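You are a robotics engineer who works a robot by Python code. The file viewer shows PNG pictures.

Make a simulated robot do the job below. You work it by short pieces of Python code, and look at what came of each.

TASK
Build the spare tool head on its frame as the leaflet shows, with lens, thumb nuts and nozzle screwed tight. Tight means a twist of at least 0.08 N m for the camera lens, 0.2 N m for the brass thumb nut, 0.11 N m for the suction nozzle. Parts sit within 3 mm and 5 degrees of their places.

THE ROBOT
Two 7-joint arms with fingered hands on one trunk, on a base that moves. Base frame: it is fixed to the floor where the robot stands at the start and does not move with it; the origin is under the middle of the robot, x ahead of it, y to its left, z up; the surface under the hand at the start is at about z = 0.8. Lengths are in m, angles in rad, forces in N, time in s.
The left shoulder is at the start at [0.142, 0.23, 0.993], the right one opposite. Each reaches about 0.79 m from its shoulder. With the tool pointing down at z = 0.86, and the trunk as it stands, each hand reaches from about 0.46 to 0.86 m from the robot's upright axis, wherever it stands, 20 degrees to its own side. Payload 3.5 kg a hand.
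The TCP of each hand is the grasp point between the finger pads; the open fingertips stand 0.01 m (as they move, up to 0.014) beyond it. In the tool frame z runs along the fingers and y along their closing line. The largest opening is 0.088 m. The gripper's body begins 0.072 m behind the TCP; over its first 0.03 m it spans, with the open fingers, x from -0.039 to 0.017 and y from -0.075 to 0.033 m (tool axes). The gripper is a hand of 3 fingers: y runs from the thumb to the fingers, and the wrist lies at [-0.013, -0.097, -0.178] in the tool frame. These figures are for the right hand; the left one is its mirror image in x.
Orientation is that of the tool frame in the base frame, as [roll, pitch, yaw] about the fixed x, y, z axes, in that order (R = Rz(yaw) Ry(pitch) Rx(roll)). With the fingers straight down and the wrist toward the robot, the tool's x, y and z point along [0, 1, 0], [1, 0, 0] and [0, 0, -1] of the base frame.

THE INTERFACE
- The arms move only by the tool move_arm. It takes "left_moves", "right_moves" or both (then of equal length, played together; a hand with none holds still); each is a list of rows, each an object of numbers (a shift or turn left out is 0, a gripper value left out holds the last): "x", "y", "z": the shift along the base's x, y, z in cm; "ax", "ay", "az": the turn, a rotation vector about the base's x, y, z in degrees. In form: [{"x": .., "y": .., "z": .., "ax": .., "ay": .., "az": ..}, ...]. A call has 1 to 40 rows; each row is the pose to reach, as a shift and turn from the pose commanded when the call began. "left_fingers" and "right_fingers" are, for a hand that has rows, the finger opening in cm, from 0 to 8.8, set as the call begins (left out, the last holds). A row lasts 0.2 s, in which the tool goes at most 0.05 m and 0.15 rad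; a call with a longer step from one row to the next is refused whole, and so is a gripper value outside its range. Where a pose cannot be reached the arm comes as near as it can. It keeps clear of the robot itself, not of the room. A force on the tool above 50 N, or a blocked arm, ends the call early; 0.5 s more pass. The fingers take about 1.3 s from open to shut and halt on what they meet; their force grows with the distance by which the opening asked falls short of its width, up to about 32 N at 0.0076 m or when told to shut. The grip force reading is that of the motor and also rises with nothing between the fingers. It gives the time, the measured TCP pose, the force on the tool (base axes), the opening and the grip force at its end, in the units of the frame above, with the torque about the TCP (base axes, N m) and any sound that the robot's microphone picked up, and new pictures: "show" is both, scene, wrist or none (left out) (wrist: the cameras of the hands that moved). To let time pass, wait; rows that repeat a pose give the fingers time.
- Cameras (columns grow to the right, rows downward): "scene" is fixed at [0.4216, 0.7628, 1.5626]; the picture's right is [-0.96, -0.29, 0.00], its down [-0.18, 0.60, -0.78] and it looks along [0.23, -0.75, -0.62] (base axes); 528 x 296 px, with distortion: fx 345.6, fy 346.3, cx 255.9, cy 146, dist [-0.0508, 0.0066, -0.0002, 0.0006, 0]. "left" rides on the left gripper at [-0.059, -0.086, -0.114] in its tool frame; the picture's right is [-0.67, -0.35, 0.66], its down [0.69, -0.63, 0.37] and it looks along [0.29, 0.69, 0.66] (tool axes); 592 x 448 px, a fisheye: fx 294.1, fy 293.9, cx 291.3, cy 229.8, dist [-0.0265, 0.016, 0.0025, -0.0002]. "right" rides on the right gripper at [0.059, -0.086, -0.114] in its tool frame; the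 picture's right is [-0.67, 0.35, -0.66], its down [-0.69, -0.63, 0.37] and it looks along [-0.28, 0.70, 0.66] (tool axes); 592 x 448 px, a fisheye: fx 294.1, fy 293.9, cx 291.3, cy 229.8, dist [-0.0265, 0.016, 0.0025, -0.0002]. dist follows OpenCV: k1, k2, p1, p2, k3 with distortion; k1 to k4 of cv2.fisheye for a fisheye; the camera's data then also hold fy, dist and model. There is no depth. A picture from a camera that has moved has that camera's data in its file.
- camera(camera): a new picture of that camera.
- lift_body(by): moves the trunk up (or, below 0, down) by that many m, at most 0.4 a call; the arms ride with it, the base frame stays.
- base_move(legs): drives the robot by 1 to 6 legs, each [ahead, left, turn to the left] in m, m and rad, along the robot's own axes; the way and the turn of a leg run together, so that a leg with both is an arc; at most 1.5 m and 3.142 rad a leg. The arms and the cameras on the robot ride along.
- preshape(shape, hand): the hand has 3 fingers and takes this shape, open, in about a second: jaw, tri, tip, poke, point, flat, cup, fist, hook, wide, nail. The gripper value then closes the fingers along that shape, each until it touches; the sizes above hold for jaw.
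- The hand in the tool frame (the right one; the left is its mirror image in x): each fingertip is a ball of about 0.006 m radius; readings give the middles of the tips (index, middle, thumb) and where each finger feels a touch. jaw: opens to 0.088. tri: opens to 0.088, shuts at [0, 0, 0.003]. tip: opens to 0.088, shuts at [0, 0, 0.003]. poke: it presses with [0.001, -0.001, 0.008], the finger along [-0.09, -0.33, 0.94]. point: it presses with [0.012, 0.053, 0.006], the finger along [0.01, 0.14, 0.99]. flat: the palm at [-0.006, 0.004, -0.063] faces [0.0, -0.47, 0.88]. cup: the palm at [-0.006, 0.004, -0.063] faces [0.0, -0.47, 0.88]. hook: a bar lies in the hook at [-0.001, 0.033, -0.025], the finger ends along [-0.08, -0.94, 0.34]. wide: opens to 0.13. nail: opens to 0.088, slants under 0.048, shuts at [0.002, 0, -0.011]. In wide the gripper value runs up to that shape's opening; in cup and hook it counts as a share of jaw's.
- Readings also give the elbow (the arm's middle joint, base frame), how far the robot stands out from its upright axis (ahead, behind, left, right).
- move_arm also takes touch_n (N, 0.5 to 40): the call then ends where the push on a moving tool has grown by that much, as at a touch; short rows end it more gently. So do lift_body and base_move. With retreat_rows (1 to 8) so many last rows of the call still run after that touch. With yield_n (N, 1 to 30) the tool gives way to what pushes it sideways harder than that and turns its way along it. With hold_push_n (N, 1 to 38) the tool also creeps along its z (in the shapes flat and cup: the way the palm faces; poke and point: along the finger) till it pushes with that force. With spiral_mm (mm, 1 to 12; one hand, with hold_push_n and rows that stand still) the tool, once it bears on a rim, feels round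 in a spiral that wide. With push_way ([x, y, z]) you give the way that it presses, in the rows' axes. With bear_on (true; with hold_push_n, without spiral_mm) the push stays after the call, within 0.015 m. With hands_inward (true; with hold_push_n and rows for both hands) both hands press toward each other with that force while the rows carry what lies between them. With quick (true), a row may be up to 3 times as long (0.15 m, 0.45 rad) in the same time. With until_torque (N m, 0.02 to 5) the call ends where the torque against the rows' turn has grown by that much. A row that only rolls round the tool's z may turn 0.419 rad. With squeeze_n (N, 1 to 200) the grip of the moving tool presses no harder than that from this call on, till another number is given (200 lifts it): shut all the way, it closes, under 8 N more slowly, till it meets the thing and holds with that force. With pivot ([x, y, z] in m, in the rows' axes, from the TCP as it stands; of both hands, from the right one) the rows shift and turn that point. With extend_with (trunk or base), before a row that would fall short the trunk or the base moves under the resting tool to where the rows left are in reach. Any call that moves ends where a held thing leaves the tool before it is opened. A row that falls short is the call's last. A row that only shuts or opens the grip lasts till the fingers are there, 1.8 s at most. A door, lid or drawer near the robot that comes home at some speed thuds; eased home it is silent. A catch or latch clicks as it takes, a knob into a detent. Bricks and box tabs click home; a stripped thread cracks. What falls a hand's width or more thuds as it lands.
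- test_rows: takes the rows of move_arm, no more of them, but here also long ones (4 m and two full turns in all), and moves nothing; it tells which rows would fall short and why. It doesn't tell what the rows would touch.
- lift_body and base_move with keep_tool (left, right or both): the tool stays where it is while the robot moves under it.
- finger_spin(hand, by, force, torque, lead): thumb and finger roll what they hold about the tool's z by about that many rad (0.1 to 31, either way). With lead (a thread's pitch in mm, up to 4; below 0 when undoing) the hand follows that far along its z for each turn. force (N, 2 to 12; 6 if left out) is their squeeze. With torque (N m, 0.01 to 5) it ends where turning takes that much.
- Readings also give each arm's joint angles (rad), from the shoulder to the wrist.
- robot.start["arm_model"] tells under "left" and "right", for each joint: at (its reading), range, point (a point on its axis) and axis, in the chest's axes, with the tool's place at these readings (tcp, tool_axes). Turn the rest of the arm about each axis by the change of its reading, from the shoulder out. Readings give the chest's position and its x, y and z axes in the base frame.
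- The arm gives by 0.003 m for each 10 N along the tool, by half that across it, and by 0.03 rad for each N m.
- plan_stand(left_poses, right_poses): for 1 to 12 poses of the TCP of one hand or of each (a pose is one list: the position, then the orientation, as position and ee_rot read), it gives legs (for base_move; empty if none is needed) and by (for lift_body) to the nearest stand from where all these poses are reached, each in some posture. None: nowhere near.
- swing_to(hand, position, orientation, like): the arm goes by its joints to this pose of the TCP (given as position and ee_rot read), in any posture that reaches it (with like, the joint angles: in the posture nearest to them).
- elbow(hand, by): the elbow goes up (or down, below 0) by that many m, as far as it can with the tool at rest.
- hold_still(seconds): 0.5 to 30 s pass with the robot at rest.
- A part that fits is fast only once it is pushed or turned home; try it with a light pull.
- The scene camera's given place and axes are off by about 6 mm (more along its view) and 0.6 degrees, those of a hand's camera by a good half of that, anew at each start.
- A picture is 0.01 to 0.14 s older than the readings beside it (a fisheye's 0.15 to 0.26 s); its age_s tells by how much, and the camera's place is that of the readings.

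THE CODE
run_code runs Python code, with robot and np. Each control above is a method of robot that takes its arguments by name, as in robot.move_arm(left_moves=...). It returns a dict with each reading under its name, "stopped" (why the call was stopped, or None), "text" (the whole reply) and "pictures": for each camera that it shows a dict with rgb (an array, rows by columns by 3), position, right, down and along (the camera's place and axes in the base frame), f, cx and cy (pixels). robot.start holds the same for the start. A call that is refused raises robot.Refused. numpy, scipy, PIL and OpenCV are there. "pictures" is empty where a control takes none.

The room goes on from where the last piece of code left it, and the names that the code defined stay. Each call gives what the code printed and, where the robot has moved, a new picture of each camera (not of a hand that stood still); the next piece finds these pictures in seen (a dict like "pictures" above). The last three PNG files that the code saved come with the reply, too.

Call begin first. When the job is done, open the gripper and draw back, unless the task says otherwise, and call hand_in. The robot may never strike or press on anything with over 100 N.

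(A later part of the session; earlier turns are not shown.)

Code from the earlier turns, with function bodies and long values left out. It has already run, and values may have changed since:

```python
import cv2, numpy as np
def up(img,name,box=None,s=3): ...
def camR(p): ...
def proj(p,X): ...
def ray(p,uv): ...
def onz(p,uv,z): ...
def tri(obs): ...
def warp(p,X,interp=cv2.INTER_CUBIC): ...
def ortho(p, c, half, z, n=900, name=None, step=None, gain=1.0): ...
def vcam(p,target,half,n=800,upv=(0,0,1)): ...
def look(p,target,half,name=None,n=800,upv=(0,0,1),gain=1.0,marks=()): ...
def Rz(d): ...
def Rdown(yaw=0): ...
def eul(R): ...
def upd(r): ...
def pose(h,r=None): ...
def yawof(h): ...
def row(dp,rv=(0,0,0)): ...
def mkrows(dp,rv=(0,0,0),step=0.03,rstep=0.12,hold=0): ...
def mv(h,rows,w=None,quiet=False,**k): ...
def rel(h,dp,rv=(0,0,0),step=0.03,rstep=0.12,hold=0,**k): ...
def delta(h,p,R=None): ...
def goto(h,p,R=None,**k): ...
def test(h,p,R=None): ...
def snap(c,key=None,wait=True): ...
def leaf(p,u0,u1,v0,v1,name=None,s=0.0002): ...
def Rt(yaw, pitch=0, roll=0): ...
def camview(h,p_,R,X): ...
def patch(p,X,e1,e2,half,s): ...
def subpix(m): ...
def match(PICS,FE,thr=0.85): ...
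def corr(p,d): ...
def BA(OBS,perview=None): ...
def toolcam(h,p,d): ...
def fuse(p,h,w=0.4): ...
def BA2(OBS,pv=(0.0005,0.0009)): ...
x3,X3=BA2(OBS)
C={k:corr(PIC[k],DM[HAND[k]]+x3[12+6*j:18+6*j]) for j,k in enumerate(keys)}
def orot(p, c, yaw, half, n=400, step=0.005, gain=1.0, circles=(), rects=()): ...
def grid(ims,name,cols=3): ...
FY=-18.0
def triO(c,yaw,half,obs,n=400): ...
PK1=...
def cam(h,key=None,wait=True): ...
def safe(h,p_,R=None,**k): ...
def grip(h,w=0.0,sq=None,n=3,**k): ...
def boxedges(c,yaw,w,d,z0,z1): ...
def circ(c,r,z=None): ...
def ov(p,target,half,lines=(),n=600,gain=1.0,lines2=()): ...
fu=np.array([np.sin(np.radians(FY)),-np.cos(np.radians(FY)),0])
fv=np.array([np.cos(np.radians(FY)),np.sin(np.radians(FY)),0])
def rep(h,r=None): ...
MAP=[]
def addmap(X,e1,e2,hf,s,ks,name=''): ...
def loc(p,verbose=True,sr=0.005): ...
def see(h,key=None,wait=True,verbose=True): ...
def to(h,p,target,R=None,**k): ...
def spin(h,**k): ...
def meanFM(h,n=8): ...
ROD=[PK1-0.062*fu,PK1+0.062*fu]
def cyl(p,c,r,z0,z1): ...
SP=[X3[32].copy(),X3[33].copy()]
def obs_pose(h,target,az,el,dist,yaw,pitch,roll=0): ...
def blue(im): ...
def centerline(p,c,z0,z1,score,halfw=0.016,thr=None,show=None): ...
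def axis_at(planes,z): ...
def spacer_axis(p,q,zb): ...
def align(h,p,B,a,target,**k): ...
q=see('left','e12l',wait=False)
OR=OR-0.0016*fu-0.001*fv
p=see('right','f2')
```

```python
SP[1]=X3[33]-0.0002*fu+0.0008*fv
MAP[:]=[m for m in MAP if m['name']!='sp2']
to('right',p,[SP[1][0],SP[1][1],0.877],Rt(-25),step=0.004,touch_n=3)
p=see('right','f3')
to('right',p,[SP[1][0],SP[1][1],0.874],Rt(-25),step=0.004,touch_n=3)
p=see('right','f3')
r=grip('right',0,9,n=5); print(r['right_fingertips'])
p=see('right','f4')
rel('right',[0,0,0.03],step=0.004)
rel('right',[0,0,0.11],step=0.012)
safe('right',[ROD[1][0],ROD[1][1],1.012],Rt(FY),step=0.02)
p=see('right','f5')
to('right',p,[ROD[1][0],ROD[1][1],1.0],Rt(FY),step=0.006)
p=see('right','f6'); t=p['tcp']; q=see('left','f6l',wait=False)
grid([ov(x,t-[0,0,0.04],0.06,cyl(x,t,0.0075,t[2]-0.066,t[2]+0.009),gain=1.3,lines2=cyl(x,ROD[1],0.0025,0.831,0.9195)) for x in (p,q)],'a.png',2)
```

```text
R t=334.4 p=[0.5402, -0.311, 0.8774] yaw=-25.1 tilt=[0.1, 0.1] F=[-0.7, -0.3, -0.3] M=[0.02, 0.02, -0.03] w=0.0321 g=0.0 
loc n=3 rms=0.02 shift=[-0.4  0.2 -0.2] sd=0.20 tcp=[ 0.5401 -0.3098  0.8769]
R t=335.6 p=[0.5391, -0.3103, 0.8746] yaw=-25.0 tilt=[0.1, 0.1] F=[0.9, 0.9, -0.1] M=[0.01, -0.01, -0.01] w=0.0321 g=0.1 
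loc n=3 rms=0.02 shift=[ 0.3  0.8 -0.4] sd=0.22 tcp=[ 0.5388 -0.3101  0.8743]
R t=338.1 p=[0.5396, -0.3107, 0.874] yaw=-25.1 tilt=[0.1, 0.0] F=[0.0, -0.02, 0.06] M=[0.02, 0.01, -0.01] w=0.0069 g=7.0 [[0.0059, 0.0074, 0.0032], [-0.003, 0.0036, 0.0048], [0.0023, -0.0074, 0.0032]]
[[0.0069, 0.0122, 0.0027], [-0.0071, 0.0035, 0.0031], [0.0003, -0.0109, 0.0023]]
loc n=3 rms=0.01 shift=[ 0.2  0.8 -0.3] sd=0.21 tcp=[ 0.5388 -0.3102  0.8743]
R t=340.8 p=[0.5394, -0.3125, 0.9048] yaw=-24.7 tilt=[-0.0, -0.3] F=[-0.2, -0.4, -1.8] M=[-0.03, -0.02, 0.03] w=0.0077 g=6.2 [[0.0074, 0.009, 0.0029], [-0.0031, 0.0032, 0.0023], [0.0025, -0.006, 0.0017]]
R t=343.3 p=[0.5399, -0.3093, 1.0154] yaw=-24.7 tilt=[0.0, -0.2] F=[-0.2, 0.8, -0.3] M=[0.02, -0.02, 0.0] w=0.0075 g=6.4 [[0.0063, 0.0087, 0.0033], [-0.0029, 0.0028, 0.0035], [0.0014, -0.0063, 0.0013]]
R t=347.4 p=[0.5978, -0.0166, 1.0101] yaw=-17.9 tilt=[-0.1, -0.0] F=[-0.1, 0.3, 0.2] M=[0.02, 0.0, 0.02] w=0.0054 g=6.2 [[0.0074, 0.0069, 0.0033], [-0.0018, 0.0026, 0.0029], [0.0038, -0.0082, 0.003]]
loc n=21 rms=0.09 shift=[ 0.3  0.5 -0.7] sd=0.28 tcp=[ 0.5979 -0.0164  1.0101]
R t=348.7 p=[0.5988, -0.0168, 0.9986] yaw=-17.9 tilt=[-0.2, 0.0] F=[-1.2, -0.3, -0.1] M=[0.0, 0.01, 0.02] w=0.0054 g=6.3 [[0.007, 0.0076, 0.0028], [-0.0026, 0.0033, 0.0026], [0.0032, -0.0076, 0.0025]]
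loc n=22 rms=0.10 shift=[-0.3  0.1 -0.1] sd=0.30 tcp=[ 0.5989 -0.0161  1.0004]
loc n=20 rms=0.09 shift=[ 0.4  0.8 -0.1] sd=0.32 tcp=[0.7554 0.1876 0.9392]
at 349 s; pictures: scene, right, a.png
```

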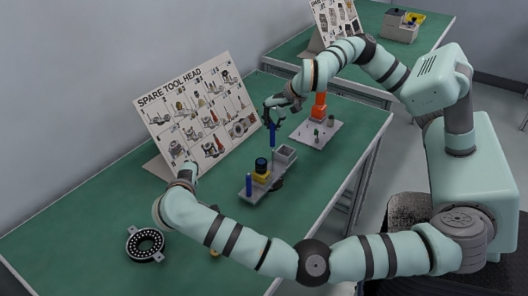

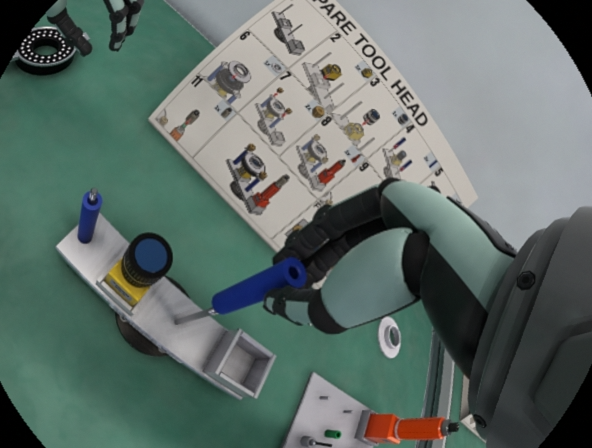

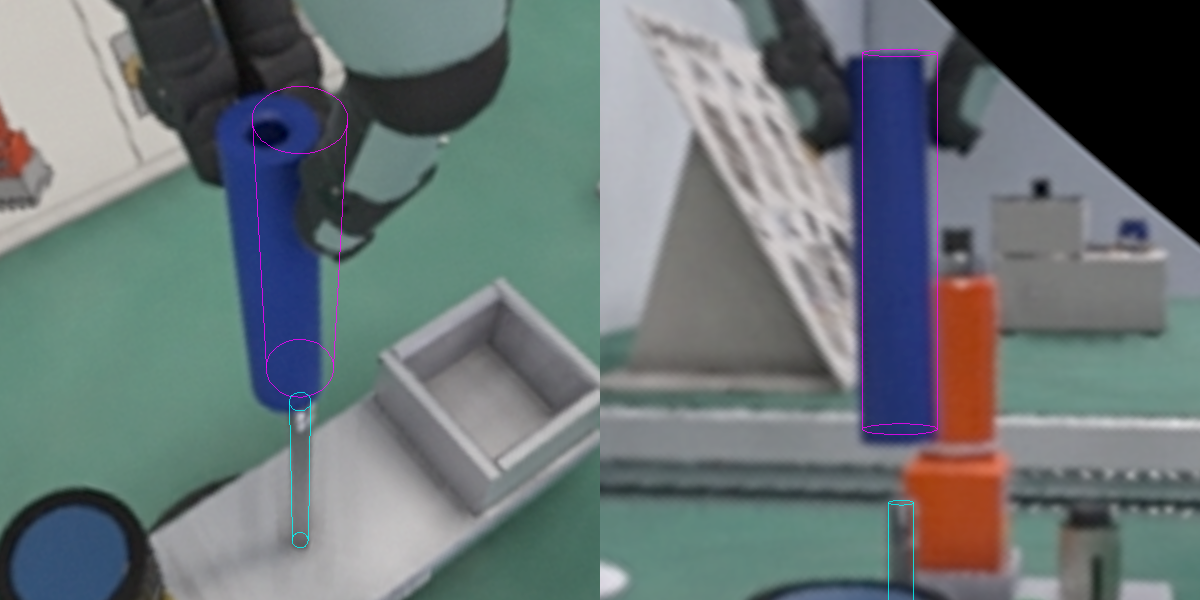

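```python
def edge_refine(rowrgb,x,sgn,w=12):
    # sgn=-1: left edge (outside is left)
    x=int(round(x)); 
    for _ in range(2):
        o=rowrgb[x+sgn*w-1:x+sgn*w+2].mean(0); i=rowrgb[x-sgn*w-1:x-sgn*w+2].mean(0); d=i-o
        f=np.clip((rowrgb[x-w:x+w+1]-o)@d/(d@d+1e-6),0,1)
        xe=(x+w+.5-f.sum()) if sgn<0 else (x-w-.5+f.sum())
        x=int(round(xe))
    return xe
def centerline(p,c,z0,z1,score,halfw=0.018,w=10):
    mid=np.array([c[0],c[1],(z0+z1)/2]); v=vcam(p,mid,0.05,600); im=cv2.GaussianBlur(v['rgb'].astype(float),(0,0),1.0); sc=np.clip(score(im),0,None)
    a=proj(v,[c[0],c[1],z0]); b=proj(v,[c[0],c[1],z1]); pts=[]; hw=int(halfw*6000)
    for y in range(int(min(a[1],b[1])),int(max(a[1],b[1])),2):
        s=sc[y,300-hw:300+hw]; sm=np.convolve(s,np.ones(11)/11,'same'); i=np.argmax(sm); th=0.5*sm[i]
        l=i
        while l>0 and s[l]>th: l-=1
        r=i
        while r<len(s)-1 and s[r]>th: r+=1
        if l==0 or r==len(s)-1: continue
        xl=edge_refine(im[y],300-hw+l,-1,w); xr=edge_refine(im[y],300-hw+r,1,w)
        pts.append((y,(xl+xr)/2,xr-xl))
    pts=np.array(pts); k=np.ones(len(pts),bool)
    for _ in range(4):
        cw=np.polyfit(pts[k,0],pts[k,2],1); co=np.polyfit(pts[k,0],pts[k,1],1)
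        e=np.hypot(pts[:,2]-np.polyval(cw,pts[:,0]),2*(pts[:,1]-np.polyval(co,pts[:,0]))); k=e<max(1.0,np.percentile(e,70))
    ys=pts[[0,-1],0]; d=[ray(v,(np.polyval(co,y),y)) for y in ys]
    n=np.cross(d[0],d[1]); n/=np.linalg.norm(n)
    print('   line: n=%d width=%.1f mm res=%.2f'%(k.sum(),np.median(pts[:,2])/6,np.median(e)/6))
    return n,n@p['position']
B,a=spacer_axis(p,q,t[2]-0.0675)
align('right',p,B,a,[ROD[1][0],ROD[1][1],0.925],step=0.004,rstep=0.02)
p=see('right','f7'); t=p['tcp']; q=see('left','f7l',wait=False)
B,a=spacer_axis(p,q,t[2]-0.0675); print(B-ROD[1])
grid([ov(x,ROD[1]+[0,0,0.02],0.04,cyl(x,B,0.0073,B[2],B[2]+0.05),gain=1.3,lines2=cyl(x,ROD[1],0.0025,0.831,0.9195)) for x in (p,q)],'a.png',2)
```

```text
line: n=41 width=16.1 mm res=0.05
   line: n=91 width=15.3 mm res=0.17
bottom [ 0.5999 -0.0122  0.9329] at tcp [0.0035 0.0038 0.    ] tilt deg [ 2.12 -0.07]
R t=350.4 p=[0.5945, -0.0206, 0.9924] yaw=-17.8 tilt=[-0.2, -1.8] F=[-0.1, 0.5, 0.4] M=[0.0, -0.01, 0.0] w=0.0054 g=6.3 [[0.0069, 0.0085, 0.0034], [-0.0018, 0.0026, 0.0035], [0.003, -0.0066, 0.0027]]
loc n=22 rms=0.10 shift=[0.3 0.5 0. ] sd=0.30 tcp=[ 0.5946 -0.0204  0.9919]
loc n=20 rms=0.09 shift=[ 0.6  0.8 -0.2] sd=0.33 tcp=[0.7554 0.1875 0.9391]
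   line: n=42 width=15.8 mm res=0.05
   line: n=91 width=15.3 mm res=0.13
bottom [ 0.5975 -0.0164  0.9244] at tcp [0.0035 0.0035 0.    ] tilt deg [ 0.54 -0.45]
[-0.00116376 -0.00052149  0.00538105]
at 351 s; pictures: scene, right, a.png
```

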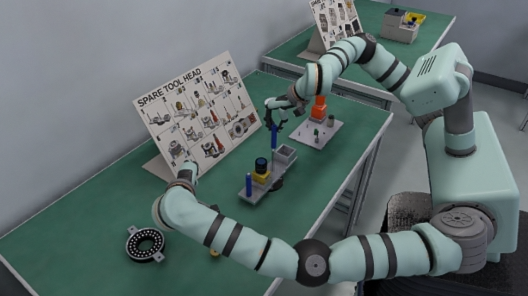

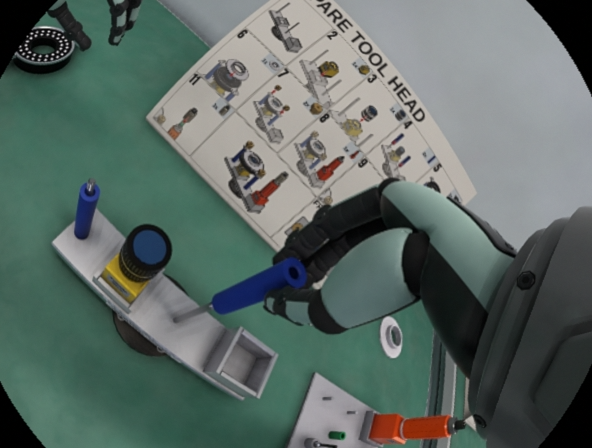

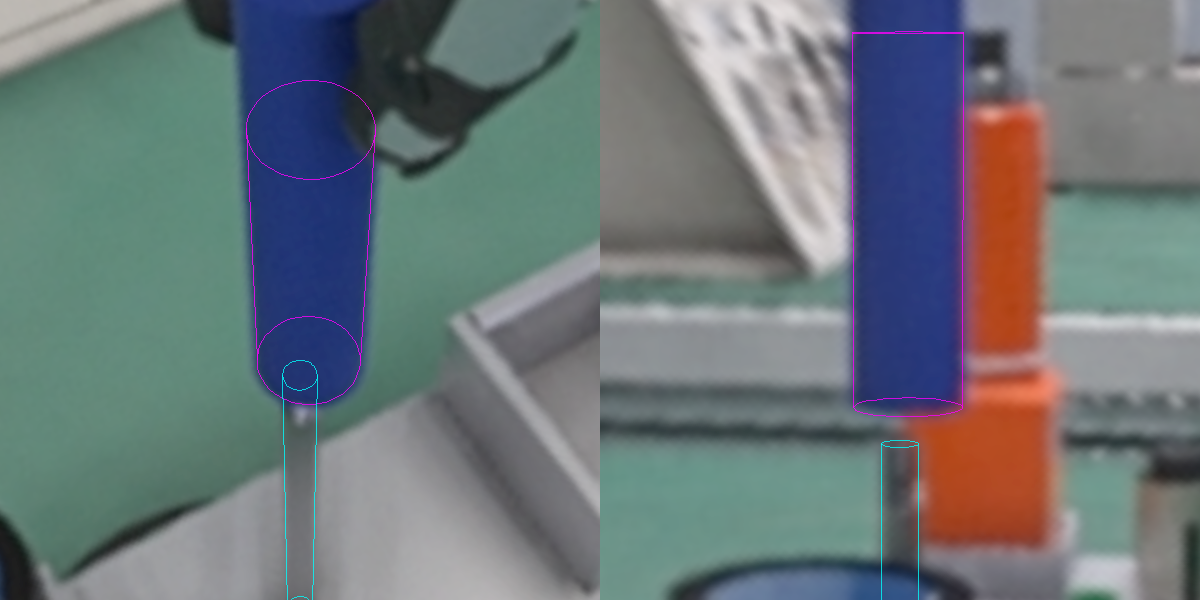

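```python
rel('right',[0.0008,0.0005,-0.002])
p=see('right','f8'); t=p['tcp']; q=see('left','f8l',wait=False)
B,a=spacer_axis(p,q,t[2]-0.0675); d=ROD[1]+[-0.0003,0,0]-B; d[2]=0; print(d)
if np.linalg.norm(d)>0.0005: rel('right',d)
r=rel('right',[0,0,-0.02],step=0.002,touch_n=2.5)
p=see('right','f9'); t=p['tcp']; q=see('left','f9l',wait=False)
grid([ov(x,ROD[1]+[0,0,0.01],0.05,gain=1.3,lines2=cyl(x,ROD[1],0.0025,0.831,0.9195)) for x in (p,q)],'a.png',2)
```

```text
R t=351.6 p=[0.5959, -0.0199, 0.9904] yaw=-17.9 tilt=[0.1, -2.2] F=[-0.1, -0.9, -0.2] M=[0.02, -0.05, 0.0] w=0.0053 g=6.0 [[0.0067, 0.0075, 0.0031], [-0.0017, 0.003, 0.0031], [0.0018, -0.0068, 0.0031]]
loc n=22 rms=0.09 shift=[ 0.  -0.5  0.1] sd=0.29 tcp=[ 0.5959 -0.0201  0.9899]
loc n=20 rms=0.09 shift=[ 0.6  0.9 -0.3] sd=0.32 tcp=[0.7555 0.1876 0.939 ]
   line: n=42 width=15.8 mm res=0.04
   line: n=91 width=15.3 mm res=0.12
bottom [ 0.5992 -0.016   0.9224] at tcp [0.0034 0.0036 0.    ] tilt deg [ 0.1  -0.49]
[-8.67100373e-04  9.04966462e-05  0.00000000e+00]
R t=352.4 p=[0.5955, -0.0198, 0.9906] yaw=-17.9 tilt=[0.1, -2.2] F=[-1.1, 0.6, 0.2] M=[-0.05, 0.03, -0.02] w=0.0053 g=6.2 [[0.0069, 0.0078, 0.0036], [-0.0023, 0.0033, 0.0033], [0.0023, -0.0068, 0.0028]]
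R t=354.7 p=[0.5965, -0.0182, 0.9702] yaw=-17.9 tilt=[0.1, -2.2] F=[-0.5, -0.1, 0.6] M=[0.04, -0.01, 0.01] w=0.0053 g=6.0 [[0.0071, 0.0075, 0.0033], [-0.0031, 0.0035, 0.003], [0.0019, -0.0069, 0.0036]]
loc n=21 rms=0.09 shift=[-1.  -0.8 -0.9] sd=0.30 tcp=[ 0.5955 -0.0191  0.9703]
loc n=20 rms=0.09 shift=[ 0.6  0.9 -0.3] sd=0.33 tcp=[0.7554 0.1876 0.9391]
at 355 s; pictures: scene, right, a.png
```

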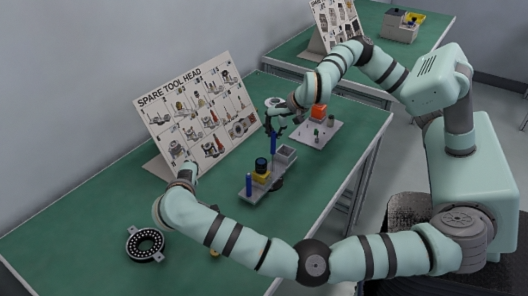

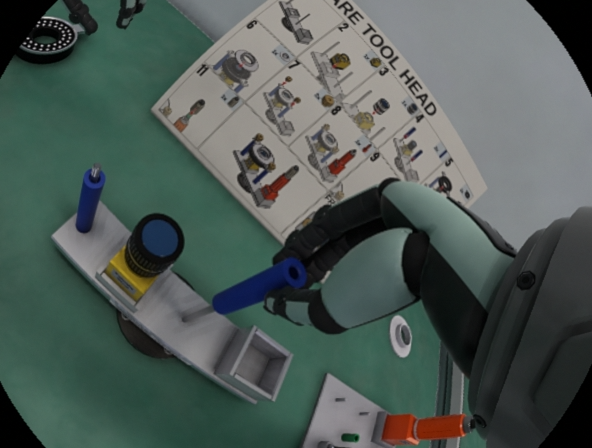

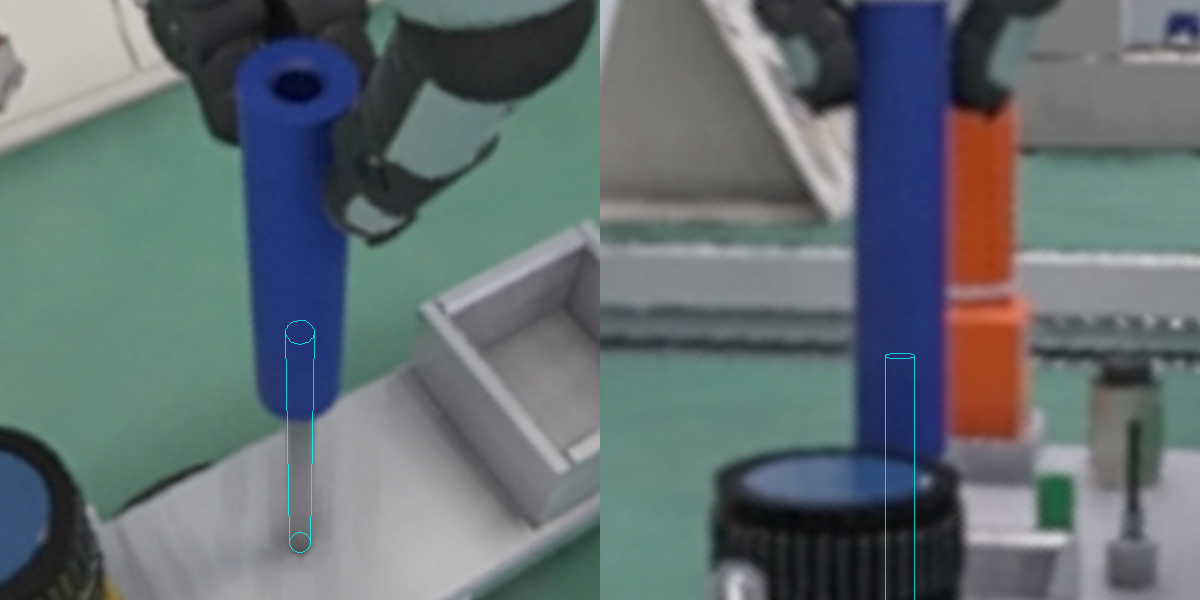

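```python
r=rel('right',[0,0,-0.06],step=0.004,touch_n=3.5)
z=pose('right')[0][2]
r=rel('right',[0,0,0.894-z],step=0.002,touch_n=3)
p=see('right','f10'); t=p['tcp']
im0=ov(p,ROD[1]-[0,0,0.04],0.06,gain=1.3,lines2=cyl(p,ROD[1],0.0025,0.831,0.9195))
if t[2]<0.901:
    grip('right',0.034)
    rel('right',[0,0,0.05],step=0.008)
    safe('right',[0.60,-0.06,1.02],Rt(0))
p=see('right','f11')
grid([im0,ov(p,PK1+[0,0,0.03],0.09,gain=1.3,lines2=cyl(p,ROD[1],0.0075,0.831,0.906)+cyl(p,ROD[0],0.0075,0.831,0.906))],'a.png',2)
```

```text
R t=358.6 p=[0.5968, -0.0213, 0.9096] yaw=-17.9 tilt=[0.1, -2.2] F=[-0.5, -0.1, -0.4] M=[0.01, 0.02, 0.0] w=0.0057 g=6.4 [[0.0074, 0.0076, 0.0027], [-0.0026, 0.0017, 0.0028], [0.0016, -0.0071, 0.0028]]
R t=360.8 p=[0.5954, -0.0202, 0.8976] yaw=-18.0 tilt=[0.1, -2.2] F=[1.7, -0.7, 2.2] M=[-0.02, -0.03, -0.01] w=0.0060 g=8.0 [[0.0067, 0.0088, 0.004], [-0.003, 0.0017, 0.0036], [0.0018, -0.006, 0.0024]] stopped in row 8 (right hand): TOUCH
loc n=19 rms=0.08 shift=[-0.5  0.2  0.1] sd=0.28 tcp=[ 0.5947 -0.0197  0.8976]
R t=363.1 p=[0.5951, -0.02, 0.8973] yaw=-18.0 tilt=[0.1, -2.2] F=[0.3, -0.07, 0.42] M=[0.0, 0.02, 0.01] w=0.0345 g=0.1 
R t=365.0 p=[0.5934, -0.0193, 0.9474] yaw=-18.0 tilt=[0.1, -2.2] F=[-0.4, 0.2, -0.1] M=[0.0, -0.02, 0.01] w=0.0345 g=0.2 
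R t=366.1 p=[0.603, -0.0629, 1.0207] yaw=-0.1 tilt=[-0.3, 0.1] F=[0.0, -0.2, 0.1] M=[0.0, -0.04, 0.01] w=0.0343 g=0.1 
loc n=21 rms=0.06 shift=[-0.7 -0.5  0.2] sd=0.25 tcp=[ 0.6014 -0.0624  1.0204]
at 367 s; pictures: scene, right, a.png
```

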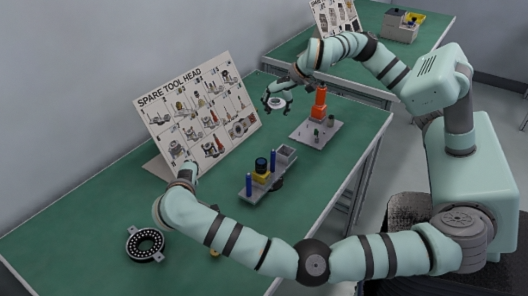

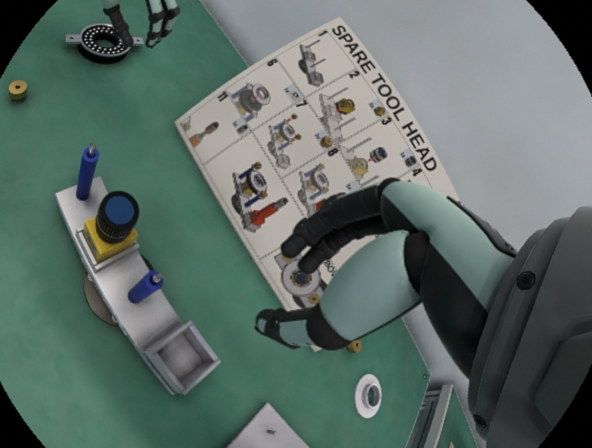

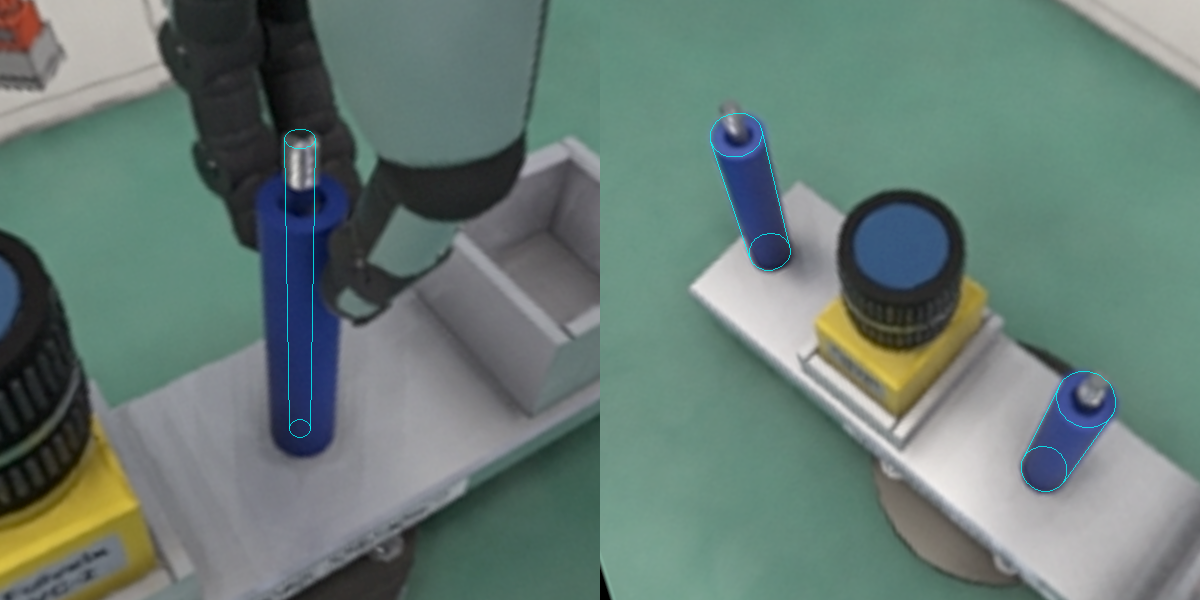

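```python
RC=0.5*(X3[37]+X3[38]); RY=np.degrees(np.arctan2(*(X3[38]-X3[37])[[1,0]])); print(RC,RY)
grid([orot(C[k],RC,RY,0.08,600,step=0.01,circles=[0.048,0.02],gain=1.5) for k in ('l3','e8')],'a.png',2)
grid([ov(C[k],RC,0.08,[circ(RC,0.046,0.799),circ(RC,0.046,0.818)],600,gain=1.8) for k in ('e12','d7')],'b.png',2)
for y in (66.8,45,25):
    P_=[[RC[0],RC[1],0.81]+eul(Rt(y)),[RC[0],RC[1],0.95]+eul(Rt(y)),[PK1[0],PK1[1],0.90]+eul(Rt(y-84.8)),[PK1[0],PK1[1],0.97]+eul(Rt(y-84.8))]
    print(y,robot.plan_stand(left_poses=[[float(v) for v in a] for a in P_])['text'])
print(test('left',[RC[0],RC[1],0.82],Rt(25)))
```

```text
[0.84210135 0.32313805 0.81794309] -23.226410779778373
66.8 legs: [[0.15, 0.0, 0.0], [0.0, 0.0, -0.262]]
by: 0.0
45 legs: [[0.15, 0.0, 0.0], [0.0, 0.0, -0.262]]
by: 0.0
25 legs: [[0.15, 0.0, 0.0]]
by: 0.0
left hand would fall short: row 13 (row 13: the arm is stretched; short by 0.014 m and 0.122 rad; the last pose is in reach with the trunk moved by -0.05 m; with extend_with the robot looks for a place from which the rows are in reach)
left fingertips at the last pose, as now bent (base frame): [[0.859, 0.326, 0.815], [0.853, 0.339, 0.816], [0.827, 0.317, 0.816]]
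at 367 s; pictures: scene, a.png, b.png
```

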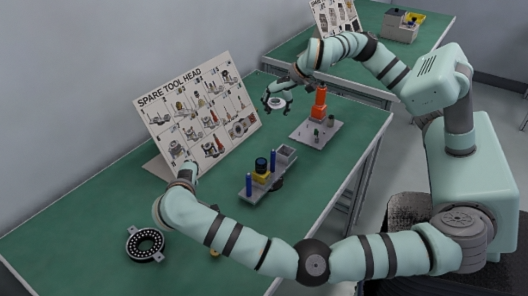

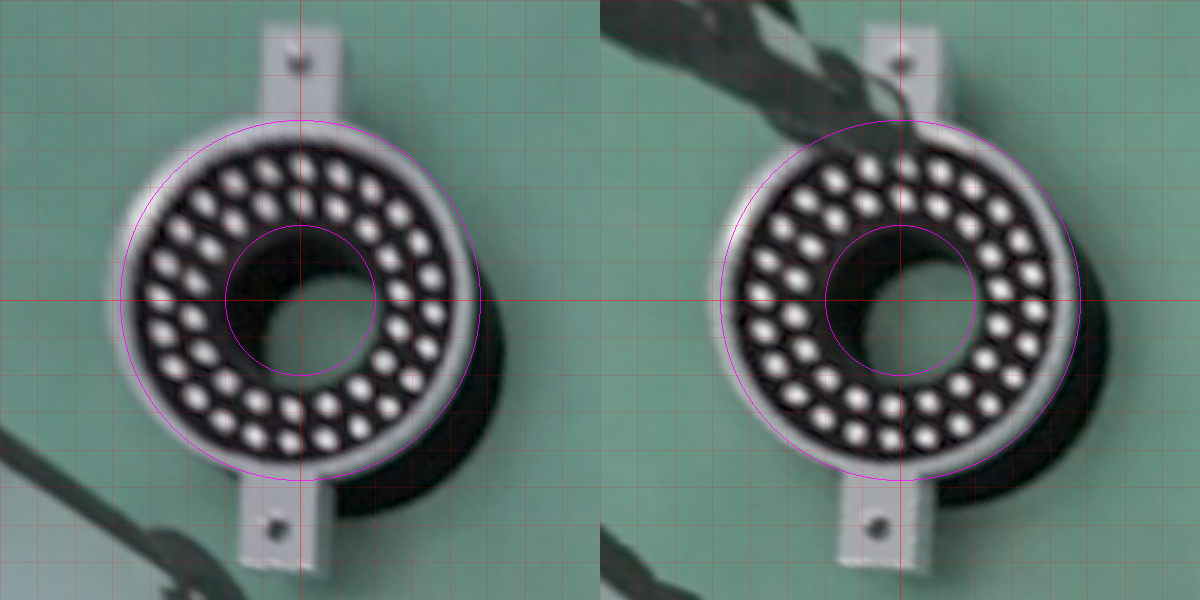

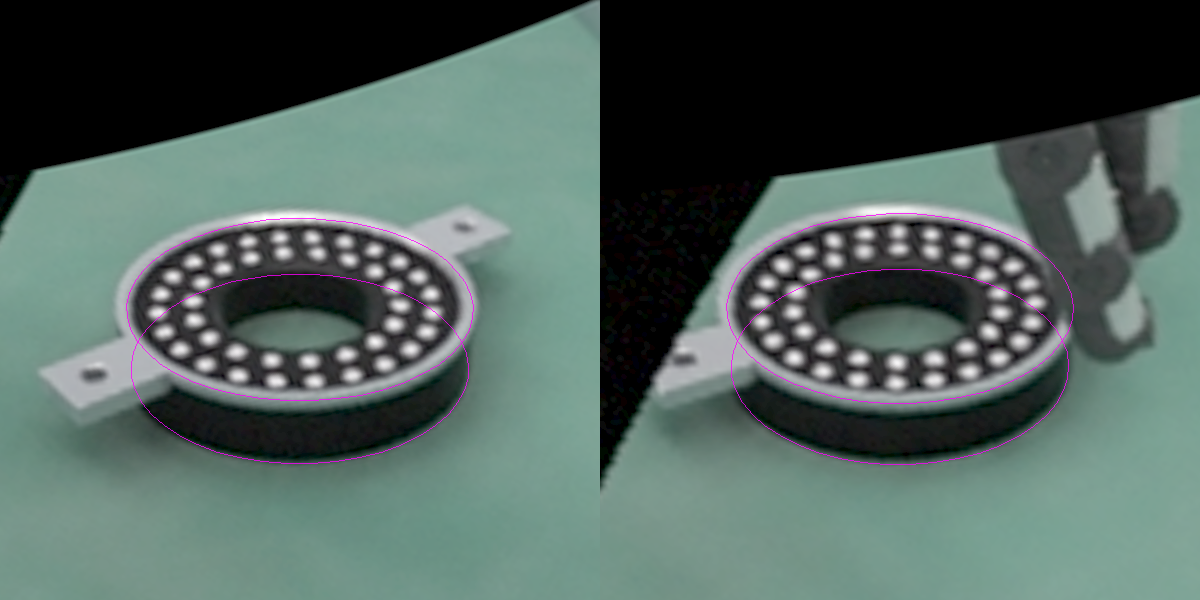

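```python
a_=np.radians(RY); RC=RC+0.001*np.array([np.cos(a_),np.sin(a_),0])-0.0027*np.array([np.sin(a_),-np.cos(a_),0]); RY=RY-2.7; print(RC,RY)
safe('right',[0.58,-0.20,1.10],Rt(0))
safe('left',[0.72,0.28,1.02],Rt(0),step=0.025)
r=upd(robot.lift_body(by=-0.07)); rep('left'); rep('right'); print(r['chest position'],r['trunk travel left (down, up)'])
for y in (25,35,45,55):
    print(y,test('left',[RC[0],RC[1],0.805],Rt(y)).split('\n')[0][:170])
```

```text
[0.84408509 0.32522486 0.81794309] -25.926410779778372
R t=368.3 p=[0.58, -0.1995, 1.1] yaw=-0.0 tilt=[0.2, 0.0] F=[0.1, 1.1, 0.3] M=[0.02, -0.02, -0.02] w=0.0343 g=0.1 
L t=371.9 p=[0.7212, 0.2808, 1.019] yaw=0.1 tilt=[-0.0, 0.2] F=[-0.4, 1.1, 0.7] M=[0.01, 0.01, -0.01] w=0.0191 g=0.0 
L t=373.4 p=[0.7166, 0.2828, 0.9516] yaw=0.1 tilt=[-0.1, -0.1] F=[-0.7, 0.2, 0.0] M=[-0.03, 0.01, 0.03] w=0.0191 g=0.0 
R t=373.4 p=[0.5759, -0.1981, 1.031] yaw=-0.0 tilt=[0.3, -0.0] F=[0.7, 0.7, 0.7] M=[-0.02, -0.03, 0.01] w=0.0343 g=0.1 
[0.1221, 0.0005, 0.8973] [-0.007, 0.447]
25 every row is in reach
35 every row is in reach
45 every row is in reach
55 left hand would fall short: row 7 (row 7: the arm is stretched; short by 0.014 m and 0.07 rad; no clear posture reaches the last pose from here; it does with the base 0.1
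at 373 s; pictures: scene, right, left
```

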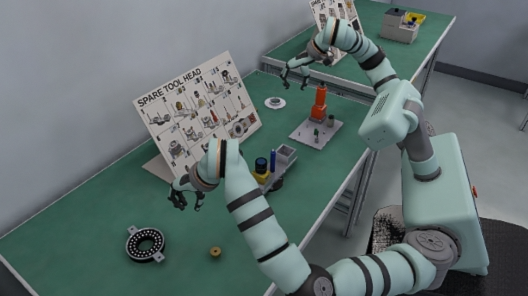

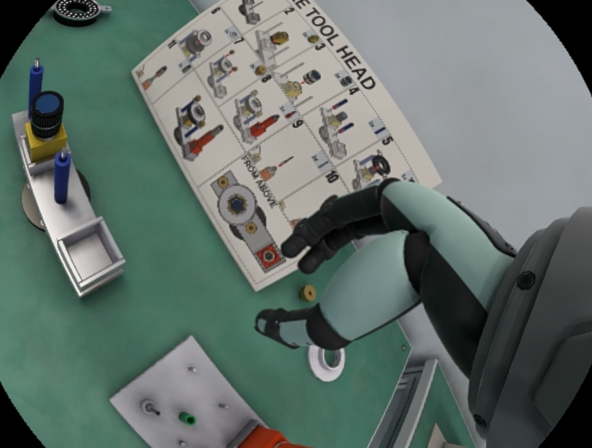

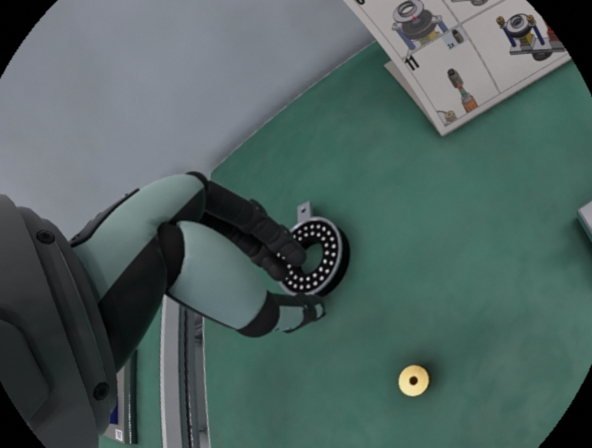

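```python
upd(robot.preshape(shape='wide',hand='left'))
for w in (0.13,0.115,0.10,0.088,0.118):
    r=mv('left',[row((0,0,0))],w=w,quiet=True); print(w,r['left_gripper_width'],r['left_fingertips'])
for z in (0.98,0.89):
    print(test('left',[PK1[0],PK1[1],z],Rt(-47)).split('\n')[0][:200])
safe('left',[RC[0],RC[1],0.88],Rt(35),step=0.025)
p=see('left','g0')
grid([orot(p,RC,RY,0.08,800,step=0.01,circles=[0.048,0.02],gain=1.5)],'a.png',1)
```

```text
0.13 0.129 [[-0.0048, 0.0691, -0.0113], [0.0096, 0.0716, -0.0106], [0.0003, -0.0701, -0.0128]]
0.115 0.1158 [[-0.0052, 0.0617, -0.0062], [0.0085, 0.0636, -0.0054], [0.0, -0.0635, -0.0062]]
0.1 0.0978 [[-0.0051, 0.0567, -0.0004], [0.0088, 0.0558, -0.0001], [0.0003, -0.0564, -0.0019]]
0.088 0.0807 [[-0.0052, 0.047, 0.0027], [0.009, 0.0487, 0.0029], [-0.0007, -0.0456, 0.0028]]
0.118 0.1184 [[-0.006, 0.0633, -0.0072], [0.0091, 0.0651, -0.0062], [0.0, -0.065, -0.0064]]
every row is in reach
every row is in reach
Traceback (most recent call last):
  File "code57", line 7, in <module>
    safe('left',[RC[0],RC[1],0.88],Rt(35),step=0.025)
    ~~~~^^^^^^^^^^^^^^^^^^^^^^^^^^^^^^^^^^^^^^^^^^^^^
  File "code19", line 17, in safe
    if not t.startswith('every row'): raise Exception(t)
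                                      ^^^^^^^^^^^^^^^^^^
Exception: left hand would fall short: row 5 (row 5: the arm is stretched; short by 0.007 m and 0.017 rad; no clear posture reaches the last pose from here; it does with the base 0.1 m ahead and 0.0 to the left; it does with the tool turned by [0.297, -0.436, 0.0] rad about the base axes; with extend_with the robot looks for a place from which the rows are in reach)
left fingertips at the last pose, as now bent (base frame): [[0.9, 0.357, 0.888], [0.892, 0.369, 0.887], [0.791, 0.287, 0.887]]
at 380 s; pictures: scene, right, left
```

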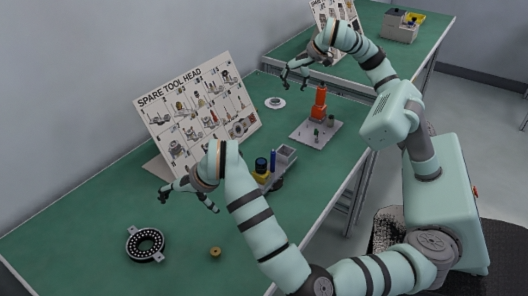

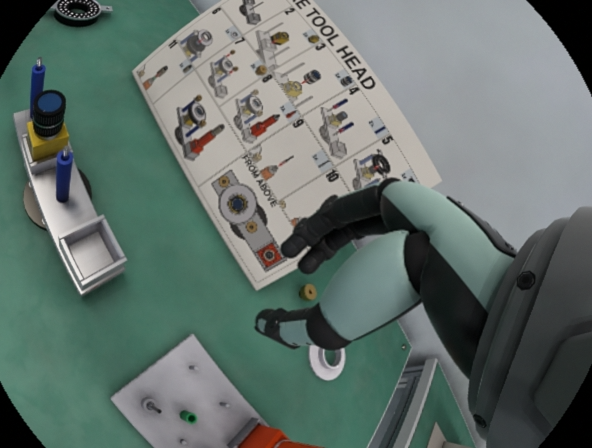

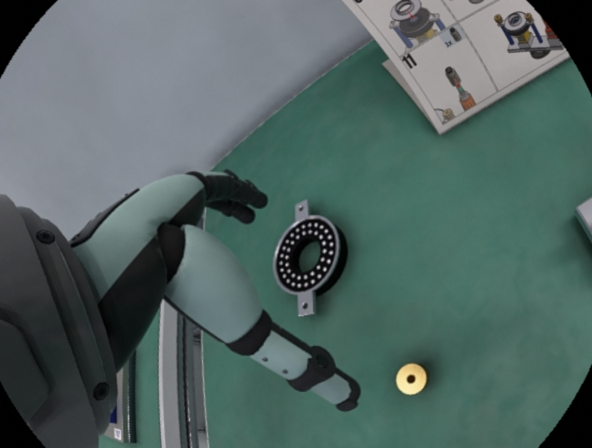

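```python
safe('left',[0.80,0.31,0.88],Rt(25),step=0.025)
safe('left',[RC[0],RC[1],0.845],Rt(30),step=0.015)
p=see('left','g0')
grid([orot(p,RC,RY,0.08,800,step=0.01,circles=[0.048,0.02],gain=1.5)],'a.png',1)
print(test('left',[RC[0],RC[1],0.81],Rt(30)))
```

```text
L t=381.2 p=[0.7993, 0.309, 0.8809] yaw=24.8 tilt=[0.0, -0.1] F=[-0.1, -0.4, 0.4] M=[0.0, 0.0, 0.02] w=0.1184 g=0.1 
L t=382.5 p=[0.8469, 0.3261, 0.8463] yaw=30.1 tilt=[-0.2, -0.0] F=[-0.4, -0.4, 0.2] M=[-0.02, -0.01, 0.0] w=0.1184 g=0.1 
loc n=1 rms=0.01 shift=[ 0.2 -1.4 -0.8] sd=0.46 tcp=[0.849  0.3244 0.8437]
every row is in reach
left fingertips at the last pose, as now bent (base frame): [[0.899, 0.353, 0.817], [0.893, 0.365, 0.816], [0.785, 0.292, 0.818]]
at 383 s; pictures: scene, left, a.png
```

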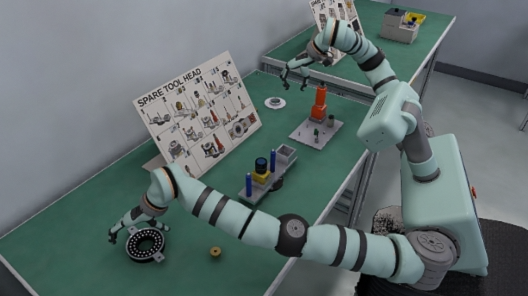

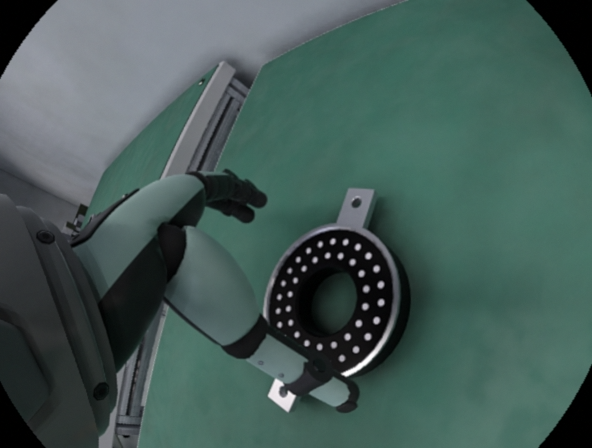

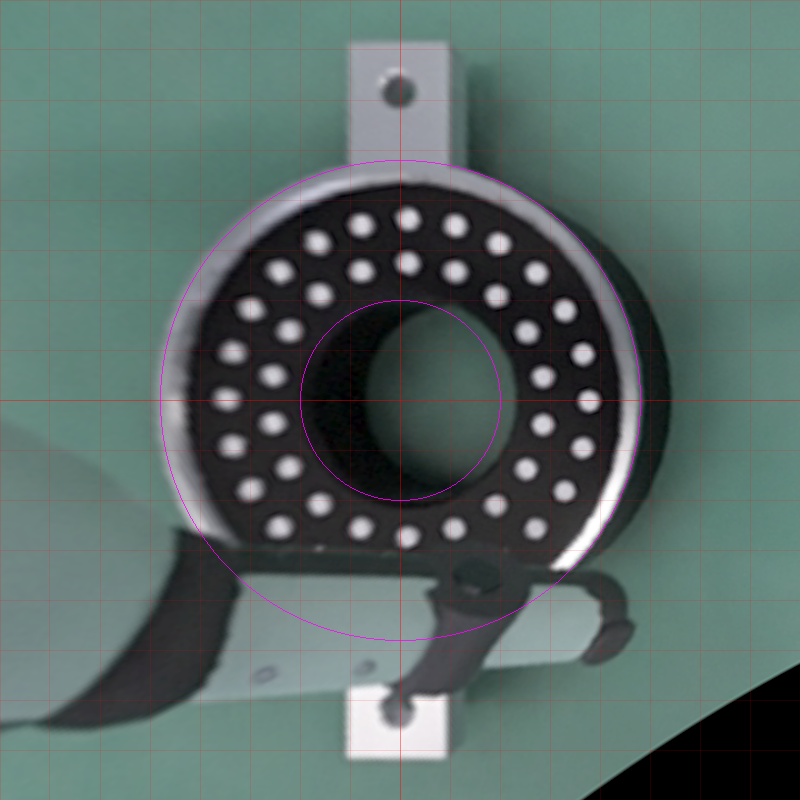

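```python
to('left',p,[RC[0]+0.0005,RC[1],0.83],Rt(30),step=0.005)
rel('left',[0,0,-0.0195],step=0.004,touch_n=3)
p=see('left','g1'); print(p['R'].T@(RC-p['tcp']))
grid([orot(p,RC,RY,0.08,800,step=0.01,circles=[0.048,0.02],gain=1.5)],'a.png',1)
```

```text
L t=384.5 p=[0.8413, 0.3267, 0.832] yaw=30.0 tilt=[0.1, -0.1] F=[-0.3, 0.9, 1.6] M=[0.0, -0.02, 0.0] w=0.1184 g=0.2 
L t=386.0 p=[0.8411, 0.327, 0.8123] yaw=30.0 tilt=[0.1, -0.1] F=[-0.5, 0.5, -0.4] M=[-0.01, -0.01, -0.01] w=0.1184 g=0.0 
loc n=2 rms=0.05 shift=[ 0.  -0.9 -0.2] sd=0.16 tcp=[0.8406 0.3249 0.8115]
[-0.00149983  0.0031333  -0.0063995 ]
at 387 s; pictures: scene, left, a.png
```

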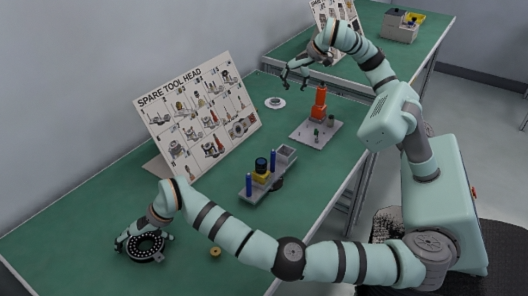

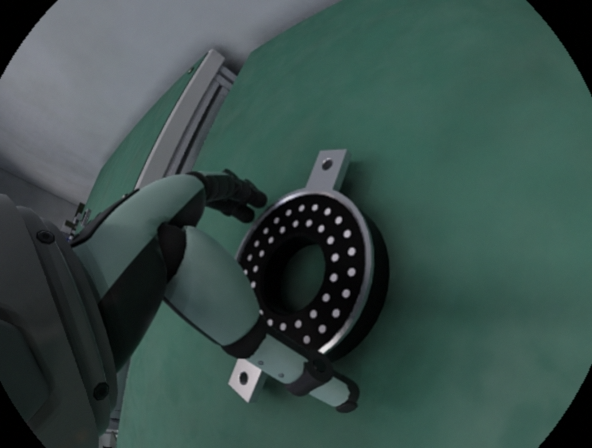

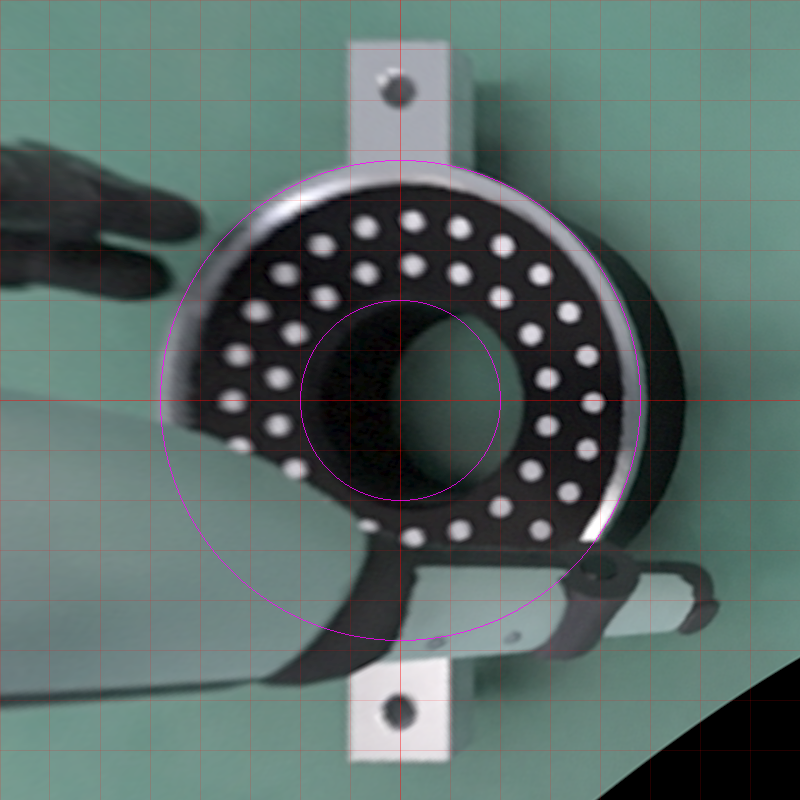

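```python
rel('left',p['R']@np.array([-0.0022,0.0025,0.0015]),step=0.003)
MAP[:]=[m for m in MAP if m['name']!='ring']
r=grip('left',0.0,14,n=5); print(r['left_fingertips'])
p=see('left','g2')
im0=orot(p,RC,RY,0.08,600,step=0.01,circles=[0.048,0.02],gain=1.5)
rel('left',[0,0,0.025],step=0.005)
p2=see('left','g3')
im1=orot(p2,RC+p2['tcp']-p['tcp'],RY,0.08,600,step=0.01,circles=[0.048,0.02],gain=1.5)
grid([im0,im1],'a.png',2)
```

```text
L t=387.2 p=[0.8444, 0.3257, 0.8102] yaw=30.0 tilt=[0.2, -0.1] F=[0.7, 0.9, 0.5] M=[-0.03, -0.02, 0.0] w=0.1184 g=0.1 
L t=389.4 p=[0.8437, 0.3267, 0.8109] yaw=30.0 tilt=[0.2, -0.2] F=[-0.36, -0.2, 0.8] M=[0.05, -0.12, 0.02] w=0.0932 g=13.7 [[-0.0051, 0.0464, -0.008], [0.0094, 0.0469, 0.0032], [-0.0009, -0.0479, -0.0083]]
[[-0.0051, 0.0525, 0.0004], [0.0097, 0.0496, 0.003], [-0.0007, -0.0527, 0.0001]]
loc: none
L t=391.5 p=[0.8462, 0.3253, 0.8341] yaw=30.0 tilt=[0.1, -0.0] F=[-0.1, 0.1, -1.7] M=[0.01, 0.04, 0.01] w=0.0926 g=14.5 [[-0.0048, 0.0467, -0.0075], [0.0087, 0.0473, 0.003], [0.0008, -0.048, -0.0073]]
loc: none
at 392 s; pictures: scene, left, a.png
```

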